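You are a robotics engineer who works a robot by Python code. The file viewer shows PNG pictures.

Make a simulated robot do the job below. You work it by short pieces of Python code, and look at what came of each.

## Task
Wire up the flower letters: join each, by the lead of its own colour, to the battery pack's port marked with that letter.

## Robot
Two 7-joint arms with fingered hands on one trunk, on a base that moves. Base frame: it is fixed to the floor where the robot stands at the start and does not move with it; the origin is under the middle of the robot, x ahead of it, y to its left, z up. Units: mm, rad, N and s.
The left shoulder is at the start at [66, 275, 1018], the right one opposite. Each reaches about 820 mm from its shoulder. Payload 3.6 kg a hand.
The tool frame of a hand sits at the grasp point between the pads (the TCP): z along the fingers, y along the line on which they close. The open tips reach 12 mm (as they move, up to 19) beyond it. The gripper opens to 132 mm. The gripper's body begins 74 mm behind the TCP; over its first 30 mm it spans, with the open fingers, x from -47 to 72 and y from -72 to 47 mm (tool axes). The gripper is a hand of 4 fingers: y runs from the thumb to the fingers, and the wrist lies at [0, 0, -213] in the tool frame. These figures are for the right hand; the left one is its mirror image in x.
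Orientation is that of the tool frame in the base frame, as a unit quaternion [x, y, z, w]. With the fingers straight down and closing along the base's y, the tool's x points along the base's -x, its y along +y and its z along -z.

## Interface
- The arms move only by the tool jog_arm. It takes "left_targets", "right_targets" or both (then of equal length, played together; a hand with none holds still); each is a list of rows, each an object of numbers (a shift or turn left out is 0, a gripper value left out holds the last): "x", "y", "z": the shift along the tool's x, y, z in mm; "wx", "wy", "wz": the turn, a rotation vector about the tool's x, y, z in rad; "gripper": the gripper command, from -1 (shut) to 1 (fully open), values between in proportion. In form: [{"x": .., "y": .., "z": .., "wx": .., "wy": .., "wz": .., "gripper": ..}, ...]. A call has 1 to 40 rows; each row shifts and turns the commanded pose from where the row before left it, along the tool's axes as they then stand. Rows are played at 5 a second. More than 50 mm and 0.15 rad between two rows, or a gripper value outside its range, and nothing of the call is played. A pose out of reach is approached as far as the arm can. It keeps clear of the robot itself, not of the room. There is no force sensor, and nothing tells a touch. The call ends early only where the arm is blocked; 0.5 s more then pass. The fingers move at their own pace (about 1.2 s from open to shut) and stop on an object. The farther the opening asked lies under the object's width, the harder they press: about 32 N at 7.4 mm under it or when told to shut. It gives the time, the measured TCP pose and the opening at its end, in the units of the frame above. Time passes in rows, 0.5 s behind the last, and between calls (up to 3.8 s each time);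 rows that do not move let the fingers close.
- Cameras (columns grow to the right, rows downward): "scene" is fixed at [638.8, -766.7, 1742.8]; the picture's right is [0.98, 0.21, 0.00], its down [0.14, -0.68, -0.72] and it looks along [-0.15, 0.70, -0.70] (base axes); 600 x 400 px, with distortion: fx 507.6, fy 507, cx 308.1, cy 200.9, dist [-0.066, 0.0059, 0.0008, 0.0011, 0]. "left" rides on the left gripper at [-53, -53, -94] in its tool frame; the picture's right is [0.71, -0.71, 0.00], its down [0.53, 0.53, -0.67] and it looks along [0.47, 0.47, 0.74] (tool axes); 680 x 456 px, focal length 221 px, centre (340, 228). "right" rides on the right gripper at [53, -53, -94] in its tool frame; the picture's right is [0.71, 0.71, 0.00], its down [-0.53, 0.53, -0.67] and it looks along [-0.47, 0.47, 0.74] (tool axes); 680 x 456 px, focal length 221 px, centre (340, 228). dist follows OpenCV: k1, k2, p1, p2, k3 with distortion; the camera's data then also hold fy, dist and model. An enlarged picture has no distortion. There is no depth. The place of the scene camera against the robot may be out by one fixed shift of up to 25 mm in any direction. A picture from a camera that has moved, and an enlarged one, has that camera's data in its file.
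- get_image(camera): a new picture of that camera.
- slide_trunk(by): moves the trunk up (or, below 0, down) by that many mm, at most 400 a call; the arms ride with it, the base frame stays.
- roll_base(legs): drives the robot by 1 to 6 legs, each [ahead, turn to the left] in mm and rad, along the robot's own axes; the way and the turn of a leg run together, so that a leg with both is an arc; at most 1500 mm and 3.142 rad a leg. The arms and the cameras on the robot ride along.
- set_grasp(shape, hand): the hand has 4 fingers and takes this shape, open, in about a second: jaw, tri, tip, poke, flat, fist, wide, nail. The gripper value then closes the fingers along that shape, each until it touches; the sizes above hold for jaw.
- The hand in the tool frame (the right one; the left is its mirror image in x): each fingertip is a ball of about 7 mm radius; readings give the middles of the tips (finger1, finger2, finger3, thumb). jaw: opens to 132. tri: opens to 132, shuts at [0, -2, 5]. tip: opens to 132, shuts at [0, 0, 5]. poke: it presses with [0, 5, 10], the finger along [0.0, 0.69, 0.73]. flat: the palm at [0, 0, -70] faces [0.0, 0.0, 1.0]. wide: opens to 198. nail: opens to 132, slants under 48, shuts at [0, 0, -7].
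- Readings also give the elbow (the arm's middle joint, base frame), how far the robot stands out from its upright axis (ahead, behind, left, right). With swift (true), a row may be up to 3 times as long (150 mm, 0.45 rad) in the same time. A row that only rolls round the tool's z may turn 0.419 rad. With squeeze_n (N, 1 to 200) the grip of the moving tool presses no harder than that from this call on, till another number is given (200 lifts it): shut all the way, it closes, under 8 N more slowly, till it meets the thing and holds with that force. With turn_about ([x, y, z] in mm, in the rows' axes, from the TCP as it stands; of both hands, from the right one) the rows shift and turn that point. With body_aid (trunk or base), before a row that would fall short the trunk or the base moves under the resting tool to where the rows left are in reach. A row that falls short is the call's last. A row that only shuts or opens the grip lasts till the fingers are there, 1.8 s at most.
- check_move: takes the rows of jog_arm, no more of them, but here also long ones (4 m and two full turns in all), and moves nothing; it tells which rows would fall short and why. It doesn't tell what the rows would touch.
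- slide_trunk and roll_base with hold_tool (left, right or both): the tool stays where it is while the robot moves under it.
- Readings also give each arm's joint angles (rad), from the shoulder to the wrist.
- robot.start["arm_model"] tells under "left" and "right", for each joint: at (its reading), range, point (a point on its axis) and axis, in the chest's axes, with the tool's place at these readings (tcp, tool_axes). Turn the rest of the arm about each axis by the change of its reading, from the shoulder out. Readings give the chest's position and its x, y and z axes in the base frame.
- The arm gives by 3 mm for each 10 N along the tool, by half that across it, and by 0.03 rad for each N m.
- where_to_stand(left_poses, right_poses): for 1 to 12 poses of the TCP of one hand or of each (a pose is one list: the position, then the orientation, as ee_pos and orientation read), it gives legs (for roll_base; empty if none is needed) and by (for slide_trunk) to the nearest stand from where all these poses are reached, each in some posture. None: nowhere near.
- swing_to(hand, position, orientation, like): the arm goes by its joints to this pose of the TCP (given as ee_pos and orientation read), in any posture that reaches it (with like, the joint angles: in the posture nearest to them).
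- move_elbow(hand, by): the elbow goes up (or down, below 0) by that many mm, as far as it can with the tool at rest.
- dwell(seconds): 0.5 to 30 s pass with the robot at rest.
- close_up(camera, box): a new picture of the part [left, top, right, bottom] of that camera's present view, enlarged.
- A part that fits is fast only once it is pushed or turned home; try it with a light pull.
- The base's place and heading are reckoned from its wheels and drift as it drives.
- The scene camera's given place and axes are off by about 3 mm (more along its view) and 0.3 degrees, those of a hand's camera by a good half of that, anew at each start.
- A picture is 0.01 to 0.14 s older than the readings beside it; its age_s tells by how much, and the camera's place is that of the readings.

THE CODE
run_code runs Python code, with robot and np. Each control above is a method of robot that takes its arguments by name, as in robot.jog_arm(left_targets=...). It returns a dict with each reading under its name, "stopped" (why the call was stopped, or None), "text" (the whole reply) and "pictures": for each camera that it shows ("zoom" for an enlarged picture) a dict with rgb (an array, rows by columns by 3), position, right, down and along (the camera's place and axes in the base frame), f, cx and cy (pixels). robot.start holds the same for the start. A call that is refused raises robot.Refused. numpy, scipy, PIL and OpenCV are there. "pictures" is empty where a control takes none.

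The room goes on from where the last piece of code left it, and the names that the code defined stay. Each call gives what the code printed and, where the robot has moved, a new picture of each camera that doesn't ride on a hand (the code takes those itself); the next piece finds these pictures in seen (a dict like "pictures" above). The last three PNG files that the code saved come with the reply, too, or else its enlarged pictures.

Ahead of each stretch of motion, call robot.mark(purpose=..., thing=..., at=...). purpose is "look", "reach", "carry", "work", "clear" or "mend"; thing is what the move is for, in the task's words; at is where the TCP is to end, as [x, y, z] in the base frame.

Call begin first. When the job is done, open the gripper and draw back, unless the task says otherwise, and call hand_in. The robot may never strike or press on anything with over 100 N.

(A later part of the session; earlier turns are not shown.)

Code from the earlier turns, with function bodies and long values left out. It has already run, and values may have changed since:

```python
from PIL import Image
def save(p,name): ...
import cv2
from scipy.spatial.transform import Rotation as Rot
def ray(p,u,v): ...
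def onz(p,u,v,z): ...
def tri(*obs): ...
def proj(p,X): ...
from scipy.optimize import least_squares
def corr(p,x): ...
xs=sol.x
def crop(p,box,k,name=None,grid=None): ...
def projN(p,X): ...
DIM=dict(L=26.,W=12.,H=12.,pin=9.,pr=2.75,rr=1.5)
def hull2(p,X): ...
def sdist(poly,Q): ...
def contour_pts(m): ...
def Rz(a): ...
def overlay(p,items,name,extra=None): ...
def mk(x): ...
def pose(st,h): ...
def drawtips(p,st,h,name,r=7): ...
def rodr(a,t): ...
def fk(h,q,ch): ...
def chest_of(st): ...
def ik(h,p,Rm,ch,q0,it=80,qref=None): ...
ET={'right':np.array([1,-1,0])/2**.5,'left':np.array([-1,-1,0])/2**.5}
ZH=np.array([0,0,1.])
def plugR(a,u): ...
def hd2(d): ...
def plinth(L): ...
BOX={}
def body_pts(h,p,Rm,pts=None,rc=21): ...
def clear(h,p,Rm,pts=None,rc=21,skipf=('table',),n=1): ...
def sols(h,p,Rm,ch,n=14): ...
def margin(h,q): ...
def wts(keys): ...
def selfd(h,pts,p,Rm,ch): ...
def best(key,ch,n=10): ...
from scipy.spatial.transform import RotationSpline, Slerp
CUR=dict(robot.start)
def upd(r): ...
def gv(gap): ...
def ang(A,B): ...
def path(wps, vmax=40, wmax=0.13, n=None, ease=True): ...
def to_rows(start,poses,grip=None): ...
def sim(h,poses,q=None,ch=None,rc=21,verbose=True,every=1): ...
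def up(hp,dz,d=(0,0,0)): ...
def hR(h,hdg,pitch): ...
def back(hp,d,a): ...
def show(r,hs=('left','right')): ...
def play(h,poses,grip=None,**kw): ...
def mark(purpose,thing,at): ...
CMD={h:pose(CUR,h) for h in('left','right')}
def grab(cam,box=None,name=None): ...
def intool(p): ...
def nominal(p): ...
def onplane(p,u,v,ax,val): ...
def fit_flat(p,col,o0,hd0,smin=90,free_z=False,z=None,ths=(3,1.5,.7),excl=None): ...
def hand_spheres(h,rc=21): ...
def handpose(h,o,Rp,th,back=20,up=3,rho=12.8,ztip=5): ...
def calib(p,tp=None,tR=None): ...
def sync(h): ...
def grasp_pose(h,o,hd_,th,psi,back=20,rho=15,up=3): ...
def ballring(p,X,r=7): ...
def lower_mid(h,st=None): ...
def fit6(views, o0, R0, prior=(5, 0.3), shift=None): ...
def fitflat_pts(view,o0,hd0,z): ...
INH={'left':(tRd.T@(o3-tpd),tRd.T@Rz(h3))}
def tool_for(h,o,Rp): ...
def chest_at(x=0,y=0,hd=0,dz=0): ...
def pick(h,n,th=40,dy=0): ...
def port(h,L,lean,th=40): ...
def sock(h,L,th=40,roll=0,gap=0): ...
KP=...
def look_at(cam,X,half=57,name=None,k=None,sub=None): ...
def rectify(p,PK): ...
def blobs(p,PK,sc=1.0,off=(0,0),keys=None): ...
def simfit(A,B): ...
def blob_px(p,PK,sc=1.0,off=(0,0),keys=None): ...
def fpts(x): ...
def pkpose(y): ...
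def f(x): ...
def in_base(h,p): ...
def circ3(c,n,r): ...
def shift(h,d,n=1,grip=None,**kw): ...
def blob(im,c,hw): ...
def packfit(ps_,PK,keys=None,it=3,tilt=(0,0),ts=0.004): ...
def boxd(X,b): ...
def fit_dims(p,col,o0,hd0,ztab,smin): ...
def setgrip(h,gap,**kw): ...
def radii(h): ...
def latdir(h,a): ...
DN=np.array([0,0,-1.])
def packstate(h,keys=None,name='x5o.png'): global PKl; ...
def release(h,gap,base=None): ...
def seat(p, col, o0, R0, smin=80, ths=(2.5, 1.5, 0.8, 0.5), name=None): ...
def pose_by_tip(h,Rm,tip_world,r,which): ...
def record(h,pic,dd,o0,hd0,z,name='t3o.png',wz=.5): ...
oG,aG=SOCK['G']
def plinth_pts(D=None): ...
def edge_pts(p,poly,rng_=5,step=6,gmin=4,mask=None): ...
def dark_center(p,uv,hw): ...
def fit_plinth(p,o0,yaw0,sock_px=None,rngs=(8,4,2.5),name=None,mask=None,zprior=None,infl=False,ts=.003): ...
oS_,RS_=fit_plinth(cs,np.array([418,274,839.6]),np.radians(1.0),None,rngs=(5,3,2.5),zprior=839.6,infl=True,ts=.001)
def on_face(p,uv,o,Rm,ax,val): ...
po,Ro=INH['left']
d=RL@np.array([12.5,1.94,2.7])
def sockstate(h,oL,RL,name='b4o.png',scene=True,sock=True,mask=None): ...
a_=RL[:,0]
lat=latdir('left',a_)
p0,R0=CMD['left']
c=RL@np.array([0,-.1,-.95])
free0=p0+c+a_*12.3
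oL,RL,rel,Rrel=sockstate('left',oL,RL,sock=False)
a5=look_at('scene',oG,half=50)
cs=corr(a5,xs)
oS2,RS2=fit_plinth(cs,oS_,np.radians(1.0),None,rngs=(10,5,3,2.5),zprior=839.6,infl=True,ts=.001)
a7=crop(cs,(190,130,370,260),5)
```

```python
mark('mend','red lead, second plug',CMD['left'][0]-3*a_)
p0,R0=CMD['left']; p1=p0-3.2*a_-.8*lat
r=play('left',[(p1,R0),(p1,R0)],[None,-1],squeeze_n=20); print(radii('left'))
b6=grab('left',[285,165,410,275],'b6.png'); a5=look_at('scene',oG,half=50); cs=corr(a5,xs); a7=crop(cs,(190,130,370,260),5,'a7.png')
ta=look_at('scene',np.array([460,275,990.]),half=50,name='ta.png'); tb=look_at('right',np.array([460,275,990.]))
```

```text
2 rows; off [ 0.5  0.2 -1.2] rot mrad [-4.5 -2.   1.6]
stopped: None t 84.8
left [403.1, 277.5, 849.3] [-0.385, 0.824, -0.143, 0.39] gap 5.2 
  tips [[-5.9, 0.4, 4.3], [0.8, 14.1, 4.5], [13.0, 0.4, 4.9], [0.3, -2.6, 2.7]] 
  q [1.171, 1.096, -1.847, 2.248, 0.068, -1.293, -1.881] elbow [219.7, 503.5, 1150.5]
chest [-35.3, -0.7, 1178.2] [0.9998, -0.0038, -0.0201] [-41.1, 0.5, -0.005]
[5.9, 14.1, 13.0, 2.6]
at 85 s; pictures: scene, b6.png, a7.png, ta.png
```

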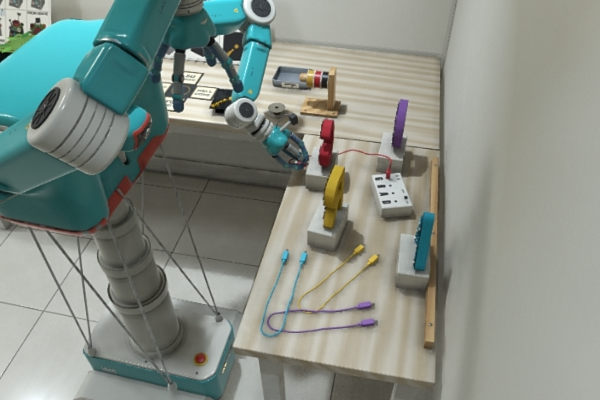

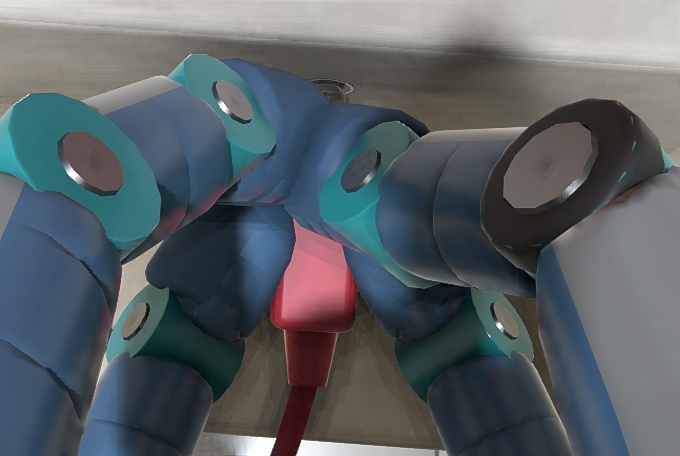

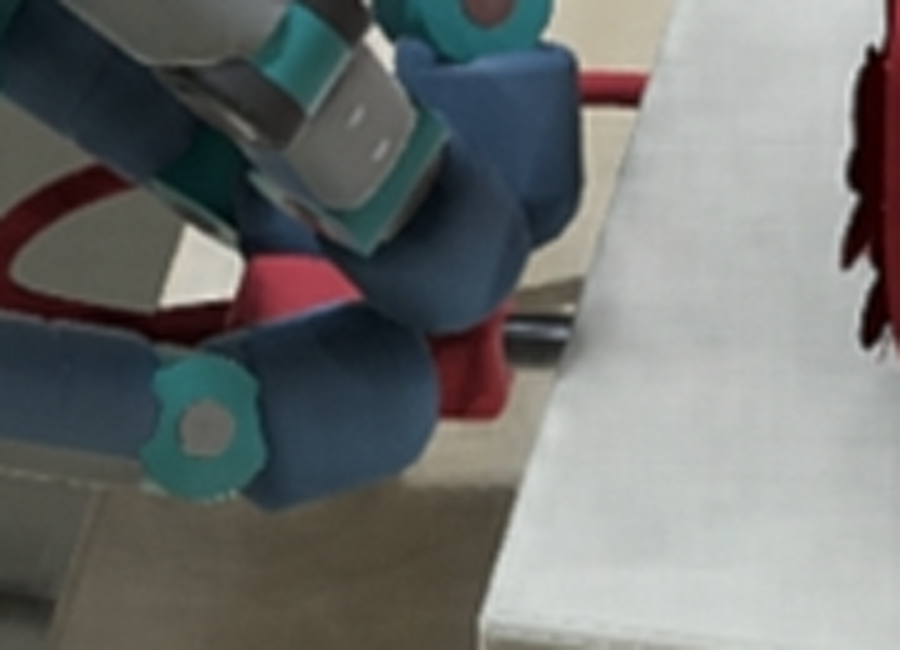

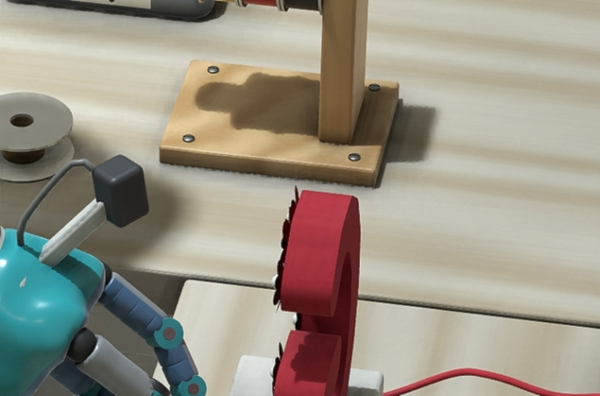

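```python
b7=crop(b6,(240,50,420,420),3,'b7.png')
b8=grab('left',[195,90,495,290]); oL,RL=fit_plinth(calib(b8),np.array([422.3,277.8,838.5]),np.radians(.5),None,rngs=(10,6,4,3),name='b8o.png')
save(tb,'tb.png')
```

```text
plinth [422.32, 278.04, 838.95] yaw 0.81 tilt [ 0.1 -0.6] infl 0.00 n 85 med res 0.24
at 85 s; pictures: b7.png, b8o.png, tb.png
```

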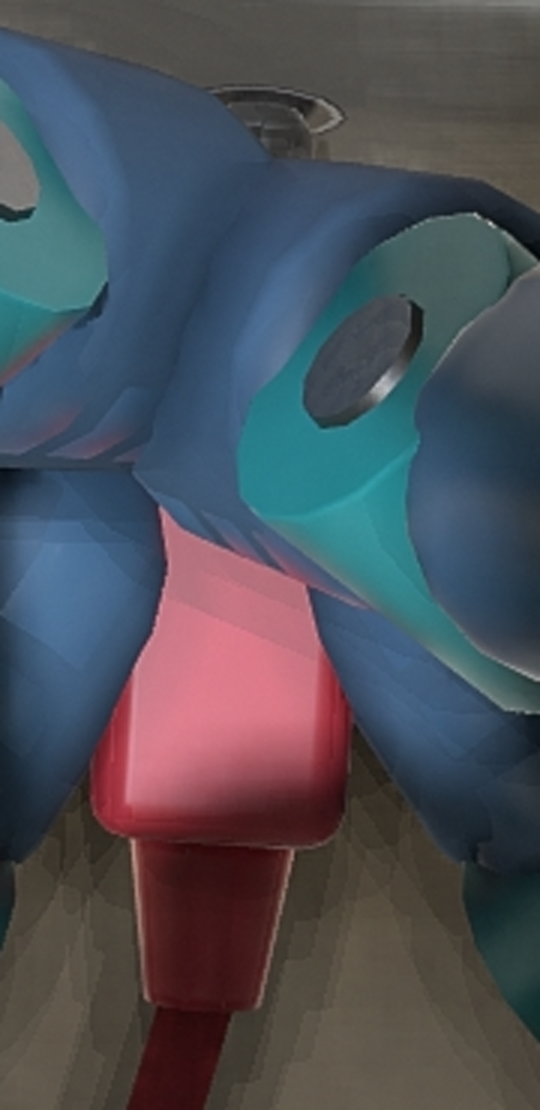

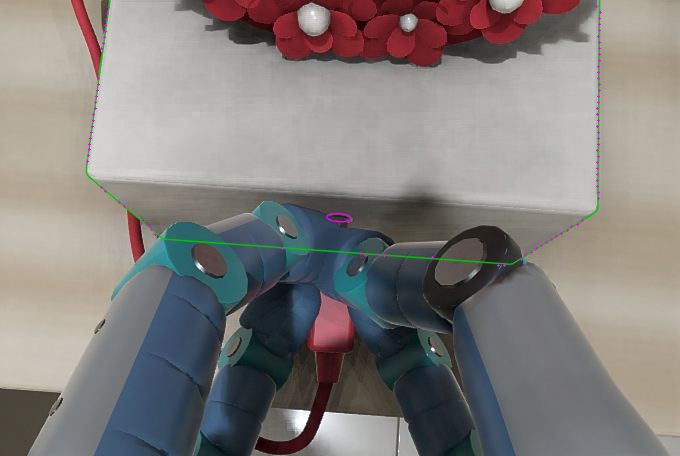

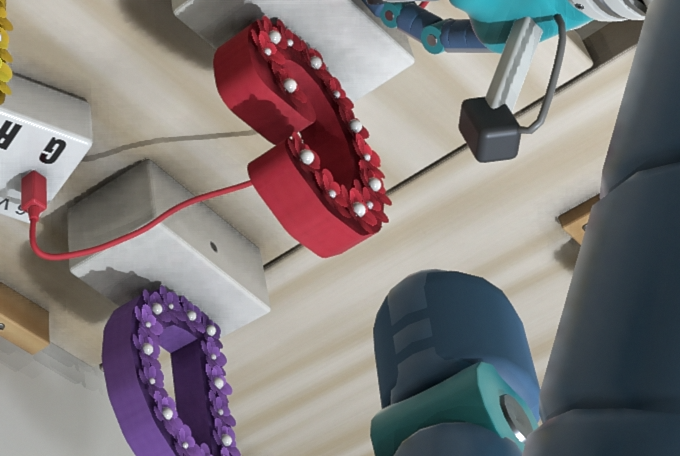

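```python
def rehome(p,oA,RA,oB,RB):
    # re-express picture p (in which the plinth is at A) so that the plinth is at B
    M=RB@RA.T; q=dict(p); q['position']=oB+M@(p['position']-oA)
    for k in('right','down','along'): q[k]=M@p[k]
    return q
oS2,RS2=fit_plinth(cs,oS2,np.radians(.5),None,rngs=(5,3,2.5),zprior=839.6,infl=True,ts=.001)
a7h=rehome(a7,oS2,RL,oL,RL)
V=[(calib(b7),dict(pin=[(313,145),(285,103)],body=[(93,770),(97,812),(118,835),(320,846),(343,820),(350,740)],cone=[(131,850),(138,930),(144,995),(294,860),(277,940),(263,1002),(205,1009)])),
   (a7h,dict(pin=[(520,315),(565,318),(512,361),(555,364)],body=[(445,418),(490,419),(509,390),(514,305),(255,257),(320,258),(236,300)]))]
o5,R5,e,_=fit6(V,oL-10*RL[:,0],RL,prior=(10,.5)); print(RL.T@(o5-oL),'tip',RL.T@(o5+9.7*R5[:,0]-oL),Rot.from_matrix(RL.T@R5).as_euler('ZYX',degrees=True),e)
overlay(calib(b7),[(o5,R5,DIM)],'b7o.png',[circ3(oL,RL[:,0],3.3)]); overlay(a7h,[(o5,R5,DIM)],'a7o.png',[circ3(oL,RL[:,0],3.3)])
tp,tR=b7['tp'],b7['tR']; print('tips in plug frame',(np.array([tp+tR@t for t in b7['tips']])-o5)@R5)
ct=corr(ta,xs); cb=calib(tb)
for nm,p_,pts in(('scene',ct,[(300,192),(353,196),(283,311),(335,315),(297,225),(352,230)]),('right',cb,[(329,257),(382,229),(290,232),(262,200),(250,165)])):
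    print(nm,[[np.round(on_face(p_,uv,oL,RL,0,a),0).tolist() for a in(24,46)] for uv in pts])
```

```text
plinth [423.36, 274.96, 839.6] yaw 0.28 tilt [-0.1 -0. ] infl -1.17 n 71 med res 0.30
[-9.3  0.2 -1.6] tip [0.3 0.3 0. ] [ 1.  -9.4  1.3] 0.28189949485498517
tips in plug frame [[ -2.4   4.8  12.5]
 [-13.6   9.    3.1]
 [-11.5  -9.2   3.7]
 [ -4.8  -1.8  12.4]]
scene [[[24.0, 81.0, 96.0], [46.0, -57.0, 193.0]], [[24.0, 263.0, -31.0], [46.0, 102.0, 82.0]], [[24.0, 41.0, 57.0], [46.0, -93.0, 159.0]], [[24.0, 212.0, -73.0], [46.0, 58.0, 45.0]], [[24.0, 75.0, 81.0], [46.0, -63.0, 181.0]], [[24.0, 264.0, -55.0], [46.0, 104.0, 61.0]]]
right [[[24.0, -42.0, 198.0], [46.0, -2.0, 159.0]], [[24.0, 12.0, 148.0], [46.0, 59.0, 104.0]], [[24.0, -68.0, 201.0], [46.0, -31.0, 162.0]], [[24.0, -84.0, 194.0], [46.0, -48.0, 155.0]], [[24.0, -88.0, 177.0], [46.0, -52.0, 136.0]]]
at 85 s; pictures: b7o.png, a7o.png
```

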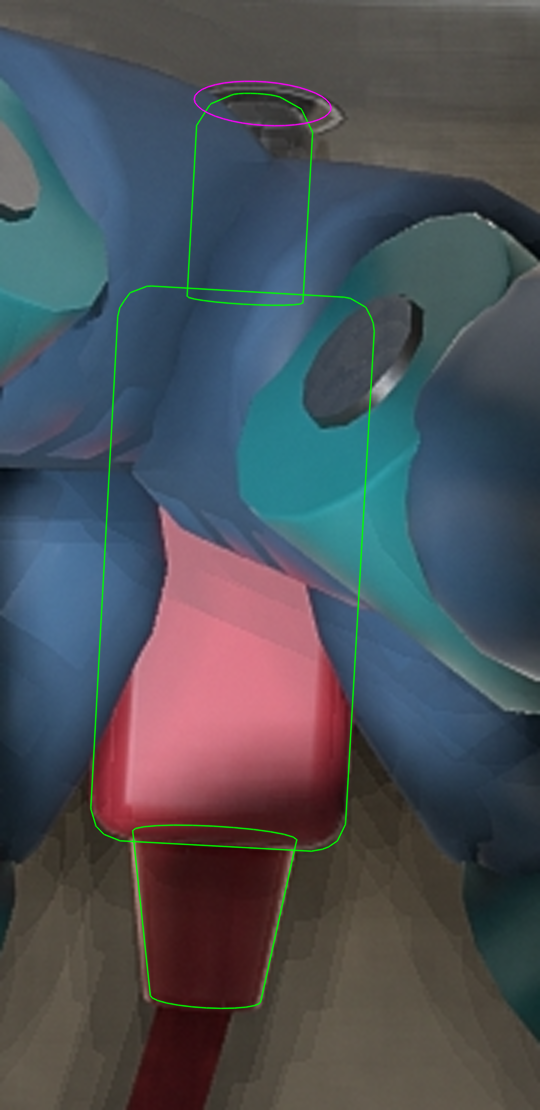

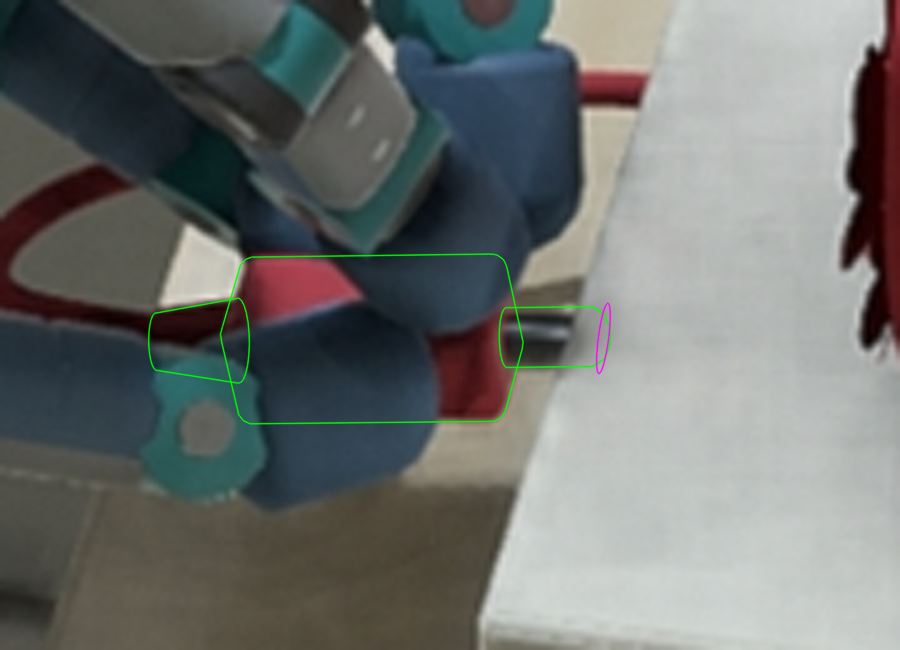

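```python
INH['left']=(tR.T@(o5-tp),tR.T@R5)
def via(R0,R1,t,extra=0):
    return Slerp([0,1],Rot.from_matrix([R0,R1]))(t).as_matrix()
def top_pose(h,X,hdg,th,gap=8):
    Rm=hR(h,hdg,th); r_=(gap+14)/2-1
    return X+[0,0,7]-Rm@(-ET[h]*r_*.707+[0,0,5]),Rm
GT=np.array([oL[0]+35.5,oL[1]-2,1002.])
BP=top_pose('right',GT,52,43)
sync('right')
for nm,mids in(('ccw',[(-70,80),(-5,62)]),('cw',[(165,80),(105,62)])):
    W=[CMD['right'],(np.array([370,10,1200.]),hR('right',*mids[0])),(np.array([425,170,1110.]),hR('right',*mids[1])),up(BP,22)]
    ps=path(W); print(nm); q,w=sim('right',ps,rc=12,every=4)
    print(robot.check_move(right_targets=to_rows(CMD['right'],ps))['text'])
ch=chest_at(70,5,np.radians(15),180)
for k in('yelB','portR','tealB','sockA','purB','portD','sockR'):
    h,p,Rm=KP[k]; S=sols(h,p,Rm,ch,30); S=sorted(S,key=lambda q:-margin(h,q))
    print(k,[np.round(q,1).tolist() for q in S[:4]])
```

```text
ccw
0 [ 306.8  -83.1 1291.2] err 0.000 mar 0.00 self 177 elb [ 262. -334. 1370.] (346.8, 'Rl', 'finger') [2.02, 0.72, -0.96, 1.55, 2.13, -2.01, -0.13]
4 [ 334.6  -50.2 1252.3] err 0.000 mar 0.00 self 179 elb [ 279. -295. 1350.] (290.0, 'Rl', 'finger') [1.99, 0.58, -1.02, 1.45, 2.01, -2.01, -0.66]
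8 [ 364.6   -0.5 1208.2] err 0.000 mar 0.01 self 163 elb [ 287. -235. 1328.] (229.3, 'Rl', 'finger') [1.97, 0.38, -1.08, 1.29, 1.83, -2.0, -1.22]
12 [ 392.1   65.7 1165.6] err 0.000 mar 0.10 self 145 elb [ 276. -166. 1311.] (178.2, 'Rl', 'finger') [2.0, 0.15, -1.17, 1.09, 1.63, -1.9, -1.78]
16 [ 414.9  137.6 1128.2] err 0.000 mar 0.31 self 125 elb [ 256. -114. 1292.] (142.5, 'Rl', 'finger') [2.03, -0.03, -1.25, 0.94, 1.45, -1.69, -2.26]
20 [ 436.6  206.  1087.5] err 0.000 mar 0.28 self 122 elb [ 253.  -98. 1264.] (80.1, 'Gl', 'finger') [1.97, -0.12, -1.32, 0.92, 1.3, -1.37, -2.63]
24 [ 452.6  257.  1053.8] err 0.000 mar 0.02 self 139 elb [ 270. -115. 1230.] (35.2, 'Gl', 'finger') [1.84, -0.09, -1.37, 0.99, 1.17, -0.97, -2.98]
27 [ 458.5  277.  1039.6] err 0.080 mar 0.00 self 110 elb [ 242.  -97. 1300.] (20.1, 'Gl', 'finger') [2.16, -0.09, -2.01, 0.99, 1.74, -0.35, -3.0]
right hand would fall short: row 14, 15, 16, 17, 18, 19, 20 (row 14: the arm would meet the robot's body; short by 21.0 mm and 0.122 rad; no clear posture reaches the last pose from here; it does with the base 200.0 mm ahead and 0.0 to the left and the trunk moved by -300.0; it does with the tool turned by [0.227, -0.017, 0.14] rad about the base axes; with body_aid the robot looks for a place from which the rows are in reach)
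right fingertips at the last pose, as now bent (base frame): [[521.0, 276.0, 1075.0], [478.0, 221.0, 1001.0], [398.0, 284.0, 1001.0], [440.0, 340.0, 1076.0]]
cw
0 [ 307.   -82.9 1290.9] err 0.000 mar 0.01 self 175 elb [ 261. -335. 1372.] (346.8, 'Rl', 'finger') [2.03, 0.72, -0.98, 1.55, 2.14, -2.0, -0.04]
4 [ 336.5  -47.4 1249.6] err 0.000 mar 0.10 self 177 elb [ 272. -303. 1362.] (287.6, 'Rl', 'finger') [2.03, 0.62, -1.13, 1.43, 2.12, -1.91, 0.34]
8 [ 367.9    5.9 1203.2] err 0.000 mar 0.21 self 167 elb [ 283. -256. 1342.] (220.9, 'Rl', 'finger') [2.01, 0.46, -1.25, 1.21, 2.14, -1.8, 0.71]
12 [ 395.7   76.2 1160. ] err 0.000 mar 0.37 self 158 elb [ 288. -205. 1311.] (167.1, 'Rl', 'finger') [1.97, 0.28, -1.31, 0.95, 2.18, -1.64, 1.06]
16 [ 419.1  151.5 1120.7] err 0.000 mar 0.54 self 156 elb [ 287. -170. 1279.] (124.3, 'Rl', 'finger') [1.91, 0.14, -1.34, 0.8, 2.19, -1.38, 1.44]
20 [ 440.5  218.1 1079.8] err 0.000 mar 0.47 self 155 elb [ 286. -155. 1259.] (72.7, 'Gl', 'finger') [1.88, 0.07, -1.44, 0.87, 2.1, -0.95, 1.95]
24 [ 455.9  267.9 1046.1] err 0.000 mar 0.18 self 130 elb [ 261. -113. 1274.] (27.0, 'Gl', 'finger') [2.02, -0.05, -1.78, 0.96, 1.86, -0.5, 2.82]
26 [ 458.5  277.  1039.6] err 0.000 mar 0.00 self 104 elb [ 235.  -84. 1289.] (20.1, 'Gl', 'finger') [2.15, -0.14, -2.02, 0.94, 2.02, -0.35, 3.0]
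right hand would fall short: row 22, 25, 26 (row 22: the arm would meet the robot's body; short by 9.0 mm and 0.07 rad; no clear posture reaches the last pose from here; it does with the base 200.0 mm ahead and 0.0 to the left and the trunk moved by -300.0; it does with the tool turned by [0.227, -0.017, 0.14] rad about the base axes; with body_aid the robot looks for a place from which the rows are in reach)
right fingertips at the last pose, as now bent (base frame): [[521.0, 276.0, 1075.0], [478.0, 222.0, 1001.0], [398.0, 284.0, 1001.0], [440.0, 340.0, 1076.0]]
yelB [[0.5, 0.6, -0.7, 1.7, 0.8, -0.7, 2.3], [0.6, 0.7, -0.9, 1.7, 0.8, -0.6, 2.5], [0.8, 0.9, -1.2, 1.7, -2.4, 0.5, -0.4], [0.6, 0.8, -0.9, 1.7, 0.8, -0.6, 2.6]]
portR [[1.3, 0.2, -1.4, 0.7, 1.8, -0.7, -1.4], [1.3, 0.2, -1.2, 0.7, 1.6, -0.7, -1.3], [1.2, 0.1, -1.0, 0.7, 1.5, -0.8, -1.4], [1.2, 0.1, -1.0, 0.7, -1.7, 0.8, 1.8]]
tealB [[0.0, 0.2, -0.1, 2.0, -2.2, 1.5, -1.7], [0.1, 0.4, -0.3, 2.0, -2.1, 1.3, -1.6], [0.1, 0.5, -0.3, 2.0, -2.0, 1.2, -1.6], [0.2, 0.7, -0.5, 2.0, -1.9, 1.0, -1.4]]
sockA [[0.8, 0.7, -1.2, 1.7, 0.1, -1.1, -2.0], [0.8, 0.7, -1.2, 1.7, 0.1, -1.1, -2.0], [0.9, 0.7, -1.3, 1.7, 0.1, -1.0, -1.9], [1.1, 0.8, -1.5, 1.7, 0.1, -1.0, -1.7]]
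purB [[0.1, 0.2, 0.0, 1.9, 0.3, -1.1, 2.3], [1.2, 1.2, -1.9, 1.9, -0.1, -0.8, -1.9], [0.7, 1.2, -1.3, 1.9, 0.1, -0.8, -2.4], [0.5, 1.1, -1.0, 1.9, 0.2, -0.8, -2.7]]
portD [[1.4, 0.4, -1.6, 1.0, -1.2, 0.5, 1.9], [1.1, 0.3, -0.9, 1.0, 1.2, -0.9, -1.2], [1.0, 0.2, -0.7, 1.0, 1.1, -0.9, -1.2], [1.0, 0.2, -0.7, 1.0, 1.0, -1.0, -1.3]]
sockR [[1.7, -0.1, -2.0, 1.8, 1.0, -1.6, -1.2], [1.7, -0.0, -2.0, 1.8, 0.9, -1.7, -1.2], [1.7, -0.0, -2.0, 1.8, 0.9, -1.7, -1.2], [1.7, -0.0, -2.0, 1.8, -2.2, 1.7, 1.9]]
at 85 s; pictures: scene
```

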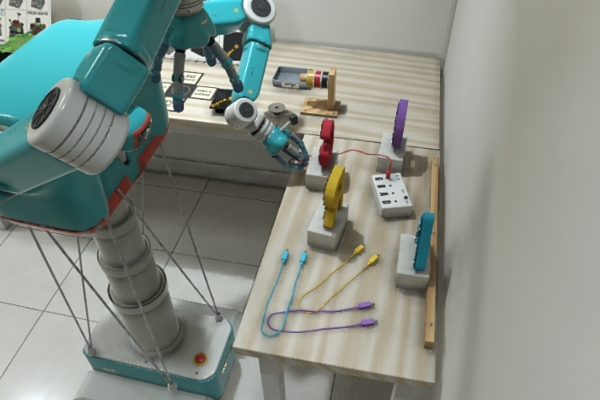

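```python
sync('left')
Rlev=plugR(RL[:,0],ZH)
T=tool_for('left',oL-(9.7+13)*RL[:,0],Rlev)
ps=path([CMD['left'],back(CMD['left'],6,RL[:,0]),T],vmax=10,wmax=.08); print(sim('left',ps,rc=10,verbose=False))
r=play('left',ps); print(radii('left'))
r=upd(robot.roll_base(legs=[[105,0.35]],hold_tool='left')); show(r); sync('left'); sync('right')
```

```text
(array([ 1.3,  1.2, -1.8,  2.3,  0.3, -1.2, -2. ]), (2.3, 'Gp', 'finger'))
5 rows; off [ 0.3 -1.8  0.5] rot mrad [ 1.9  2.6 -2.1]
stopped: None t 86.2
left [392.1, 275.9, 852.8] [-0.392, 0.856, -0.125, 0.314] gap 5.2 
  tips [[-5.9, 0.4, 4.3], [0.1, 12.5, 5.3], [13.0, 0.4, 4.9], [0.3, -2.6, 2.7]] 
  q [1.253, 1.154, -1.838, 2.272, 0.304, -1.164, -1.974] elbow [216.5, 506.2, 1177.1]
chest [-35.3, -0.8, 1178.2] [0.9998, -0.0037, -0.0201] [-41.1, 0.5, -0.005]
[5.9, 12.5, 13.0, 2.6]
stopped: None t 90.3
left [388.1, 275.9, 853.3] [-0.391, 0.855, -0.125, 0.317] gap 5.2 
  tips [[-5.9, 0.4, 4.3], [0.1, 12.5, 5.3], [13.0, 0.4, 4.9], [0.3, -2.6, 2.7]] 
  q [1.306, 0.869, -1.854, 2.307, 0.267, -1.222, -2.061] elbow [205.9, 520.6, 1155.8]
right [411.9, 56.6, 1294.6] [-0.171, 0.985, -0.002, -0.001] gap 131.9 
  tips [[71.9, 0.3, 4.1], [-0.4, 72.6, 5.1], [-72.1, 0.1, 4.7], [-0.5, -72.3, 5.1]] 
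  q [2.047, 0.682, -0.965, 1.525, 2.129, -2.002, -0.061] elbow [457.8, -199.3, 1376.9]
chest [70.6, 3.4, 1180.0] [0.9412, 0.3373, -0.02] [64.3, 2.1, 0.342]
at 90 s; pictures: scene
```

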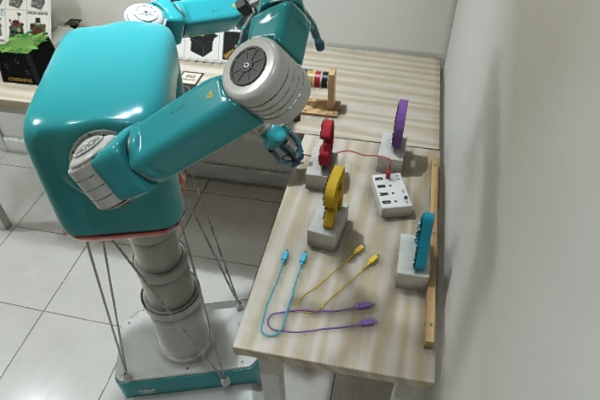

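```python
b8=grab('left',[195,90,495,290]); oL,RL=fit_plinth(calib(b8),oL,np.radians(.8),None,rngs=(14,10,6,4,3),name='b8o.png')
GT=np.array([oL[0]+35.5,oL[1]-2,oL[2]+163])
for hdg,th in((65,52),(72,50)):
    BP=top_pose('right',GT,hdg,th)
    W=[CMD['right'],(np.array([435,135,1190.]),hR('right',170,82)),(np.array([452,220,1095.]),hR('right',110,65)),up(BP,22)]
    ps=path(W); q,w=sim('right',ps,rc=12,every=5)
    print(robot.check_move(right_targets=to_rows(CMD['right'],ps+[up(BP,-8)]))['text'])
```

```text
plinth [423.76, 275.21, 839.28] yaw 0.31 tilt [ 0.1 -1.3] infl -0.00 n 114 med res 0.22
0 [ 412.8   58.9 1291.1] err 0.000 mar 0.02 self 172 elb [ 459. -194. 1375.] (285.6, 'wall', 'elbow') [2.04, 0.68, -0.98, 1.53, 2.13, -1.99, -0.02]
5 [ 423.2   90.7 1246.4] err 0.000 mar 0.15 self 161 elb [ 460. -177. 1369.] (240.7, 'Rl', 'finger') [2.05, 0.62, -1.14, 1.48, 2.13, -1.86, 0.53]
10 [ 435.   134.8 1190.2] err 0.000 mar 0.33 self 176 elb [ 465. -155. 1348.] (185.6, 'Rl', 'finger') [2.0, 0.55, -1.28, 1.4, 2.15, -1.67, 1.07]
15 [ 445.7  185.2 1132.3] err 0.000 mar 0.65 self 183 elb [ 477. -151. 1319.] (133.6, 'Gl', 'finger') [1.92, 0.53, -1.37, 1.41, 2.14, -1.35, 1.61]
20 [ 454.5  235.  1079.4] err 0.000 mar 0.69 self 185 elb [ 480. -150. 1310.] (66.9, 'Gl', 'finger') [1.9, 0.52, -1.53, 1.55, 1.96, -0.9, 2.31]
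25 [ 460.1  273.6 1041.4] err 0.000 mar 0.00 self 109 elb [ 333.  -41. 1410.] (23.0, 'Gl', 'finger') [2.5, 0.12, -2.32, 1.64, 2.34, -0.07, 3.0]
26 [ 460.3  275.5 1039.6] err 0.000 mar 0.00 self 103 elb [ 321.  -33. 1410.] (21.2, 'Gl', 'finger') [2.53, 0.08, -2.35, 1.64, 2.4, -0.04, 3.0]
right hand would fall short: row 26, 28 (row 26: the arm would meet the robot's body; short by 4.0 mm and 0.052 rad; another posture of the arm reaches the last pose; with body_aid the robot looks for a place from which the rows are in reach)
right fingertips at the last pose, as now bent (base frame): [[524.0, 292.0, 1039.0], [491.0, 219.0, 976.0], [398.0, 262.0, 976.0], [432.0, 336.0, 1039.0]]
0 [ 412.8   58.9 1291.1] err 0.000 mar 0.02 self 172 elb [ 459. -194. 1375.] (285.6, 'wall', 'elbow') [2.04, 0.68, -0.98, 1.53, 2.13, -1.99, -0.02]
5 [ 423.3   91.  1246. ] err 0.000 mar 0.15 self 161 elb [ 460. -176. 1368.] (240.2, 'Rl', 'finger') [2.04, 0.62, -1.14, 1.48, 2.13, -1.86, 0.53]
10 [ 435.2  135.7 1189.1] err 0.000 mar 0.34 self 176 elb [ 465. -155. 1348.] (184.6, 'Rl', 'finger') [2.0, 0.55, -1.28, 1.4, 2.15, -1.67, 1.08]
15 [ 445.8  185.5 1131.9] err 0.000 mar 0.66 self 183 elb [ 477. -151. 1320.] (133.1, 'Gl', 'finger') [1.92, 0.53, -1.38, 1.42, 2.14, -1.35, 1.63]
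20 [ 454.8  237.9 1076.5] err 0.000 mar 0.66 self 186 elb [ 481. -150. 1308.] (63.2, 'Gl', 'finger') [1.9, 0.52, -1.54, 1.56, 1.95, -0.87, 2.34]
25 [ 459.9  275.3 1039.7] err 0.000 mar 0.00 self 114 elb [ 345.  -47. 1407.] (21.1, 'Gl', 'finger') [2.47, 0.15, -2.33, 1.66, 2.22, 0.01, 3.0]
right hand would fall short: row 27 (row 27: the arm would meet the robot's body; short by 30.0 mm and 0.0 rad; another posture of the arm reaches the last pose; with body_aid the robot looks for a place from which the rows are in reach)
right fingertips at the last pose, as now bent (base frame): [[521.0, 299.0, 1040.0], [497.0, 224.0, 975.0], [400.0, 256.0, 975.0], [424.0, 331.0, 1041.0]]
at 90 s; pictures: scene, b8o.png
```

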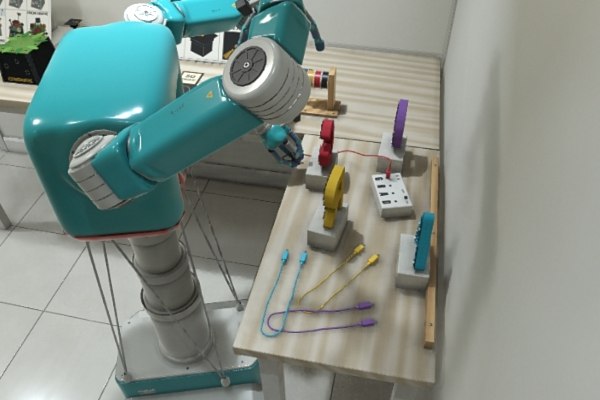

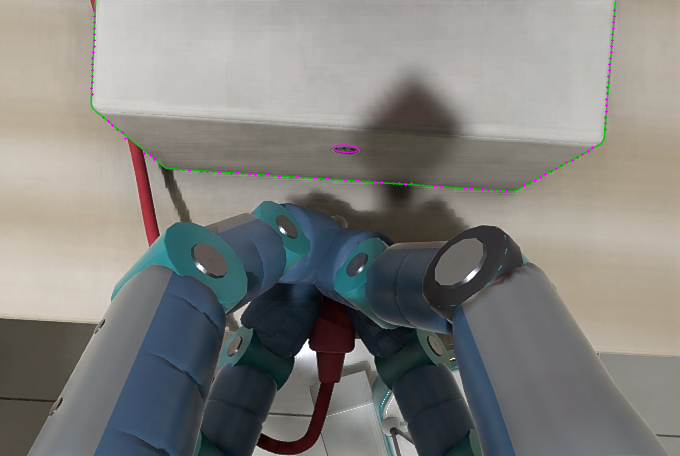

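```python
def top_pose(h,X,hdg,th,roll=0,r_=10):
    Rm=hR(h,hdg,th)@Rz(np.radians(roll)); T4=np.array([[r_,0,5],[0,r_,5],[-r_,0,5],[0,-r_,5.]])@Rm.T
    lo=T4[np.argsort(T4[:,2])[:2]].mean(0); return X+[0,0,7]-lo,Rm
BP=top_pose('right',GT,68,62,180)
W=[CMD['right'],(np.array([448,205,1120.]),via(CMD['right'][1],BP[1],.75)),up(BP,18)]
ps=path(W,vmax=45); q,w=sim('right',ps,rc=12,every=3)
t_=robot.check_move(right_targets=to_rows(CMD['right'],ps+[up(BP,-8)]))['text']; print(t_)
if t_.startswith('every'):
    mark('reach','letter G, to steady it',BP[0])
    r=play('right',ps,gv(8)); print(radii('right'))
    c0=grab('right',None,'c0.png'); c1=grab('right',[250,130,430,250],'c1.png'); c2=look_at('scene',GT,half=50,name='c2.png')
```

```text
0 [ 415.    67.5 1281.8] err 0.000 mar 0.06 self 172 elb [ 463. -194. 1369.] (277.2, 'Rl', 'finger') [2.02, 0.67, -0.97, 1.55, 2.09, -1.95, -0.06]
3 [ 434.7  144.  1191.9] err 0.000 mar 0.37 self 186 elb [ 483. -171. 1319.] (187.7, 'Rl', 'finger') [1.87, 0.58, -1.05, 1.66, 1.8, -1.64, -0.05]
6 [ 452.1  226.1 1095.1] err 0.000 mar 0.65 self 193 elb [ 488. -131. 1260.] (84.3, 'Gl', 'finger') [1.74, 0.42, -1.19, 1.61, 1.48, -1.36, -0.04]
9 [ 460.7  276.8 1035. ] err 0.000 mar 0.69 self 188 elb [ 479. -100. 1221.] (17.5, 'Gl', 'finger') [1.66, 0.29, -1.27, 1.48, 1.31, -1.2, -0.05]
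every row is in reach
right fingertips at the last pose, as now bent (base frame): [[397.0, 255.0, 982.0], [431.0, 339.0, 1030.0], [525.0, 301.0, 1030.0], [492.0, 216.0, 982.0]]
10 rows; off [-0.  -1.4  1.4] rot mrad [ 3.2  0.6 -4.6]
stopped: None t 93.4
right [460.7, 275.4, 1036.4] [-0.191, 0.951, 0.203, 0.134] gap 7.4 
  tips [[10.4, -0.3, 5.7], [-0.4, 9.8, 4.3], [-10.2, -0.3, 5.6], [0.6, -10.7, 4.9]] 
  q [1.716, 0.311, -1.342, 1.492, 1.368, -1.136, -0.024] elbow [476.5, -103.0, 1239.2]
chest [69.4, 3.7, 1180.0] [0.9412, 0.3374, -0.0198] [64.3, 2.1, 0.342]
[10.4, 9.8, 10.2, 10.7]
at 93 s; pictures: scene, c0.png, c1.png, c2.png
```

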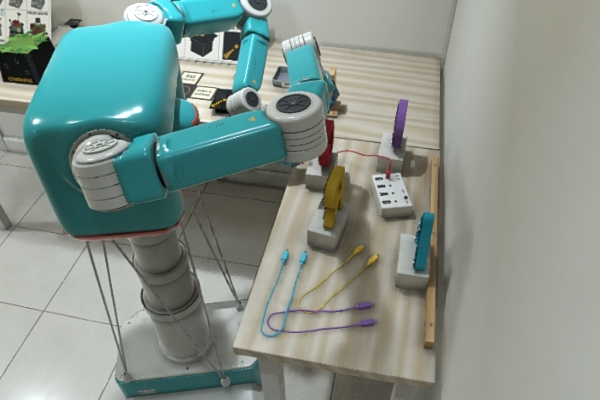

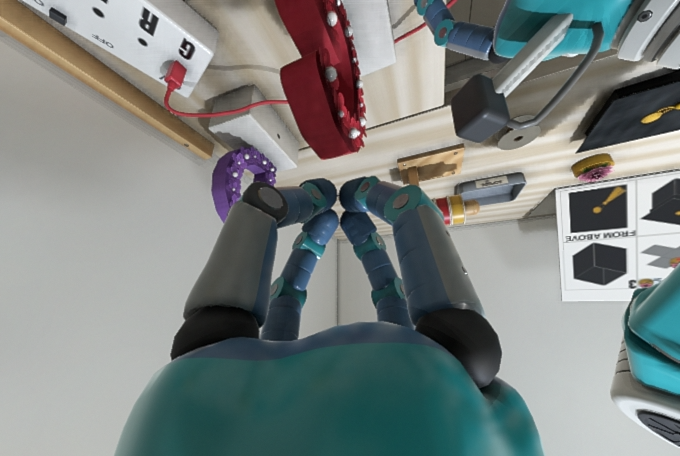

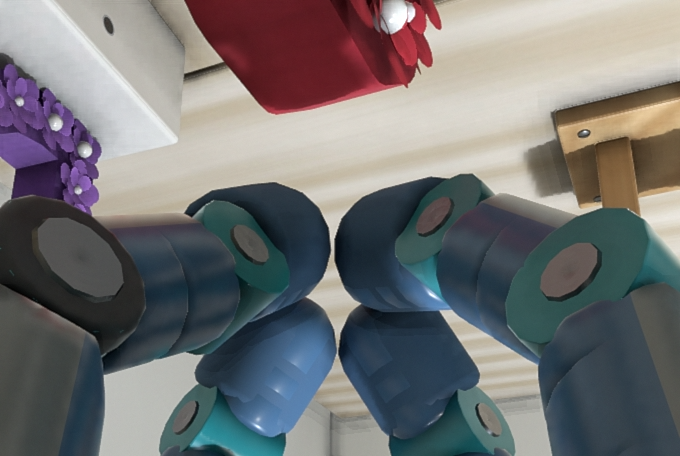

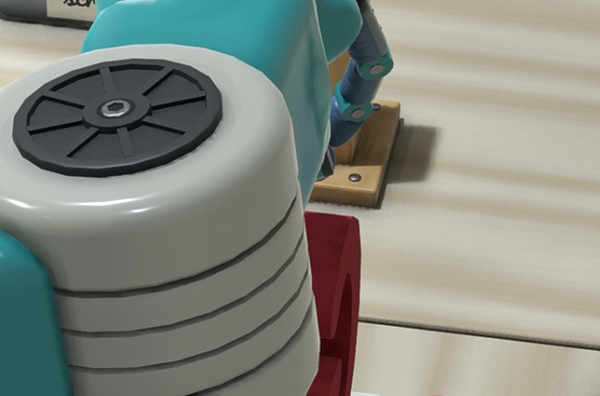

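```python
cc=calib(c1)
for uv in((277,114),(405,85)): print([np.round(onz(cc,*uv,z),1).tolist() for z in(996,999,1002)])
print(tri((cc,277,114),(cb,329,257)),tri((cc,394,16),(cb,359,209)))
tp,tR=pose(CUR,'right'); print(np.array([tp+tR@t for t in np.array(CUR['right_fingertips'])]))
print('D sock',onz(cc,109,25,839.5))
```

```text
[[472.4, 276.5, 996.0], [470.5, 272.9, 999.0], [468.7, 269.4, 1002.0]]
[[450.5, 277.6, 996.0], [449.4, 274.1, 999.0], [448.3, 270.5, 1002.0]]
(array([480. , 295.4, 980.5]), [1.94, 1.94]) (array([459. , 300.2, 959.8]), [0.03, 0.03])
[[ 452.6  274.4 1027.8]
 [ 457.7  285.7 1036. ]
 [ 470.9  280.7 1034.8]
 [ 465.5  268.3 1028.3]]
D sock [604.7 384.9 839.5]
at 93 s; pictures: none, as the robot has not moved
```

```python
mark('work','letter G, held steady',CMD['right'][0]+[0,0,-26])
p0,R0=CMD['right']; l_=latdir('right',DN)
r=play('right',[(p0+[.5,0,-10],R0),(p0+[.5,0,-18],R0),(p0+[.5,0,-23],R0),(p0+[.5,0,-27]+l_,R0)]); print(radii('right'))
c1=grab('right',[250,130,430,250],'c1.png')
b8=grab('left',[195,90,495,290]); sp=dark_center(b8,proj(calib(b8),oL),(22,10)); oL,RL=fit_plinth(calib(b8),oL,np.radians(.3),sp,rngs=(10,6,4,3),name='b8o.png',ts=.01)
o,Rm=in_base('left',b8); print('tip-socket',np.round(RL.T@(o+9.7*Rm[:,0]-oL),2).tolist(),'axis',np.round(RL.T@Rm[:,0],3).tolist())
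b6=grab('left',[285,165,410,275]); overlay(calib(b6),[(o,Rm,DIM)],'b6o.png')
```

```text
4 rows; off [-0.1 -1.7  1.2] rot mrad [ 3.2  0.6 -4.6]
stopped: None t 94.4
right [461.5, 276.1, 1009.2] [-0.191, 0.951, 0.203, 0.134] gap 7.5 
  tips [[10.4, -0.3, 5.7], [0.4, 11.2, 5.7], [-10.2, -0.3, 5.6], [0.6, -10.7, 4.9]] 
  q [1.676, 0.288, -1.372, 1.485, 1.319, -1.107, -0.01] elbow [475.9, -100.9, 1223.8]
chest [69.4, 3.8, 1180.0] [0.9412, 0.3373, -0.0198] [64.3, 2.1, 0.342]
[10.4, 11.2, 10.2, 10.7]
plinth [425.32, 272.46, 834.64] yaw 0.37 tilt [4.4 8.7] infl 0.00 n 91 med res 0.24
tip-socket [-19.42, 4.1, 4.95] axis [1.0, 0.006, 0.013]
at 94 s; pictures: scene, c1.png, b8o.png, b6o.png
```

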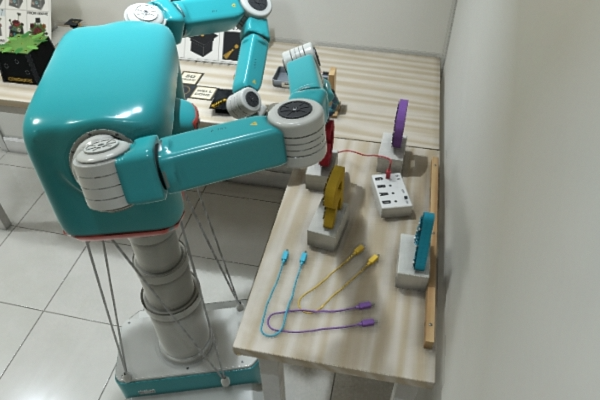

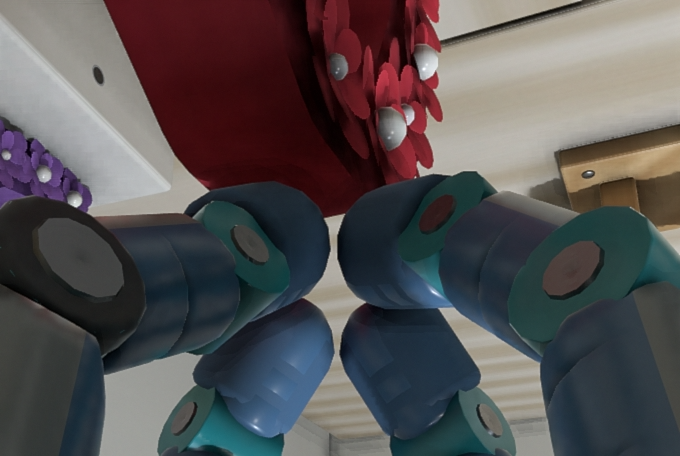

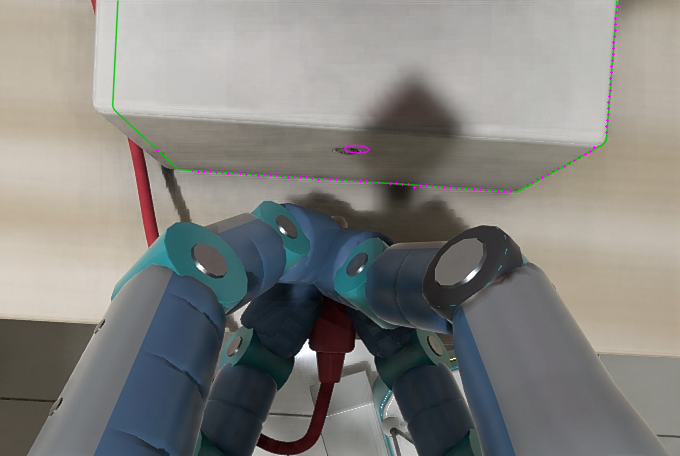

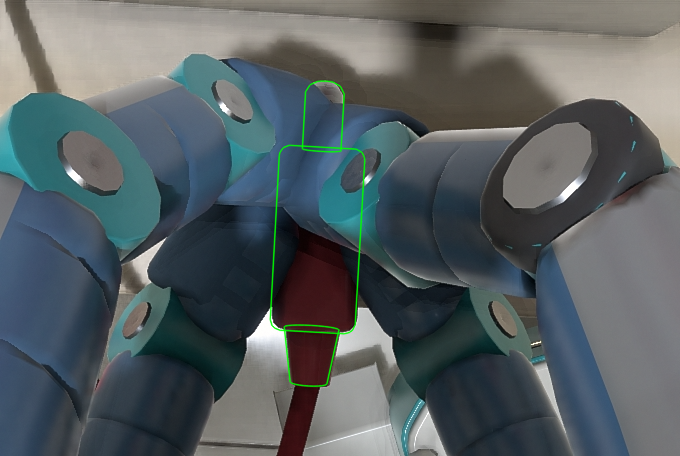

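```python
c1b=calib(c1)
print(tri((cc,394,16),(c1b,391,128)),tri((cc,277,114),(c1b,208,188)))
for uv in((208,188),(385,183)): print([np.round(onz(c1b,*uv,z),1).tolist() for z in(990,993,996)])
tp,tR=pose(CUR,'right'); print(np.array([tp+tR@t for t in np.array(CUR['right_fingertips'])]))
oL,RL=fit_plinth(calib(b8),np.array([423.76,275.21,839.28]),np.radians(.3),None,rngs=(6,4,3),name='b8o.png')
print('tip-socket',np.round(RL.T@(o+9.7*Rm[:,0]-oL),2).tolist(),'axis',np.round(RL.T@Rm[:,0],3).tolist())
c3=grab('left',[230,0,480,100],'c3.png')
```

```text
(array([459.7, 299.2, 960.4]), [0.87, 0.87]) (array([477.6, 275. , 989.1]), [7.2, 7.2])
[[477.0, 263.6, 990.0], [474.4, 259.6, 993.0], [471.8, 255.5, 996.0]]
[[452.9, 272.2, 990.0], [451.4, 267.7, 993.0], [449.9, 263.3, 996.0]]
[[ 453.4  275.1 1000.6]
 [ 457.5  287.9 1007.8]
 [ 471.7  281.4 1007.6]
 [ 466.3  269.  1001.1]]
plinth [423.81, 275.15, 839.32] yaw 0.28 tilt [ 0.1 -1.2] infl -0.00 n 114 med res 0.24
tip-socket [-17.88, 1.35, 0.48] axis [1.0, 0.007, 0.003]
at 94 s; pictures: b8o.png, c3.png
```

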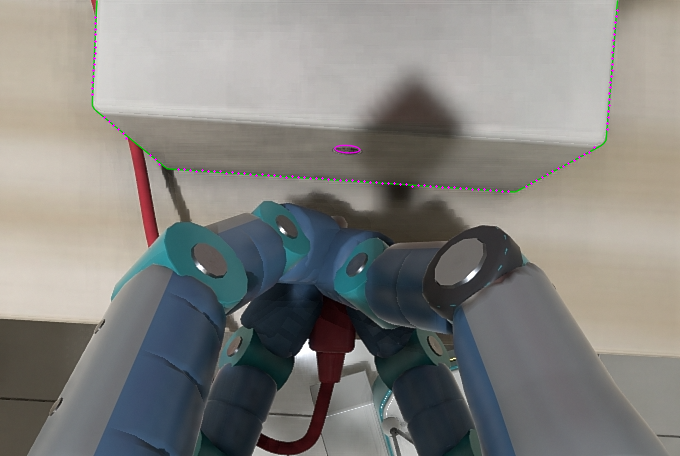

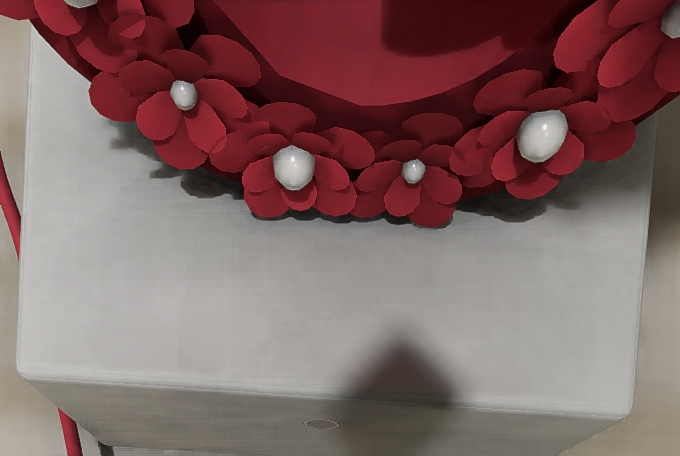

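```python
for uv in((300,192),(353,196),(297,225),(352,230),(283,311),(335,315)):
    print(uv,[np.round(on_face(ct,uv,oS2,RS2,1,s),1).tolist() for s in(30,20,0,-45)])
print(tri((cc,277,114),(ct,353,196)),tri((cc,385,90),(ct,300,192)))
c4=grab('right',[200,20,480,210],'c4.png')
```

```text
(300, 192) [[31.3, 30.0, 133.5], [33.0, 20.0, 140.6], [36.4, 0.0, 154.8], [43.9, -45.0, 186.6]]
(353, 196) [[55.1, 30.0, 134.9], [56.6, 20.0, 141.9], [59.5, 0.0, 156.1], [66.1, -45.0, 187.9]]
(297, 225) [[30.4, 30.0, 115.6], [32.1, 20.0, 122.8], [35.4, 0.0, 137.3], [43.1, -45.0, 169.9]]
(352, 230) [[55.3, 30.0, 116.6], [56.8, 20.0, 123.8], [59.7, 0.0, 138.3], [66.3, -45.0, 170.9]]
(283, 311) [[25.0, 30.0, 66.8], [26.7, 20.0, 74.5], [30.2, 0.0, 89.9], [38.0, -45.0, 124.5]]
(335, 315) [[49.2, 30.0, 68.3], [50.7, 20.0, 76.0], [53.7, 0.0, 91.3], [60.6, -45.0, 125.9]]
(array([480.2, 291.8, 983.5]), [0.39, 0.39]) (array([457.5, 288.9, 985.5]), [0.75, 0.75])
at 94 s; pictures: c4.png
```

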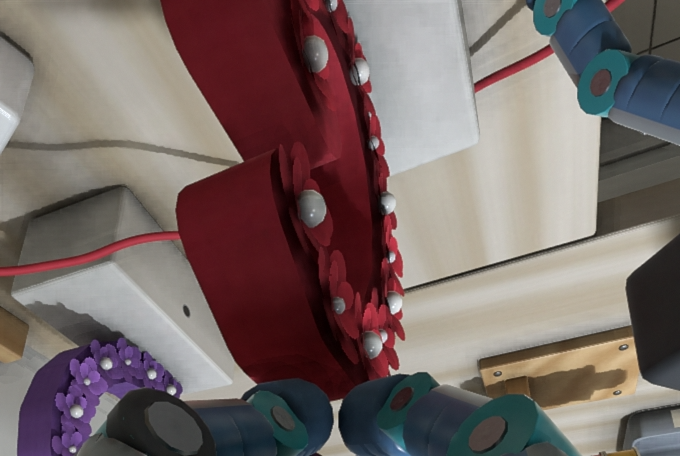

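```python
for L in 'GRAD':
    c,a,s=plinth(L); b=BOX[L+'l']; BOX[L+'l']=(np.r_[(c+43*a)[:2],922],b[1],np.array([16,55,66.]),b[3]); b=BOX[L+'p']; BOX[L+'p']=(np.r_[b[0][:2],829],b[1],np.array([35,60,27.5]))
for k in('Gl','Gp'): b=list(BOX[k]); b[0]=b[0]+[4.6,0,0]; BOX[k]=tuple(b)
p0,R0=CMD['right']
r=play('right',[(p0+[7,0,-1],R0),(p0+[9.2,0,-6],R0),(p0+[9.2,0,-11],R0),(p0+[9.2,0,-15]+l_,R0)]); print(radii('right'))
c1=grab('right',[250,130,430,250],'c1.png')
b8=grab('left',[195,90,495,290]); oL,RL=fit_plinth(calib(b8),oL,np.radians(.3),None,rngs=(6,4,3),name='b8o.png',ts=.01)
o,Rm=in_base('left',b8); print('tip-socket',np.round(RL.T@(o+9.7*Rm[:,0]-oL),2).tolist(),'axis',np.round(RL.T@Rm[:,0],3).tolist())
```

```text
4 rows; off [ 0.2 -2.2  7.3] rot mrad [ 6.2 -3.1 -4.7]
stopped: None t 95.7
right [471.4, 276.5, 1000.3] [-0.191, 0.95, 0.204, 0.136] gap 8.1 
  tips [[8.9, -0.8, 3.7], [0.4, 11.2, 5.7], [-10.2, -0.3, 5.6], [-0.8, -7.7, 4.0]] 
  q [1.677, 0.295, -1.401, 1.463, 1.332, -1.066, -0.031] elbow [479.0, -102.5, 1220.7]
chest [69.9, 2.0, 1177.5] [0.9412, 0.3373, -0.0201] [64.3, 2.1, 0.342]
[8.9, 11.2, 10.2, 7.7]
plinth [423.76, 275.21, 839.18] yaw 0.30 tilt [ 0.2 -2. ] infl -0.00 n 114 med res 0.23
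tip-socket [-18.14, 1.0, 0.74] axis [1.0, 0.007, 0.002]
at 96 s; pictures: scene, c1.png, b8o.png
```

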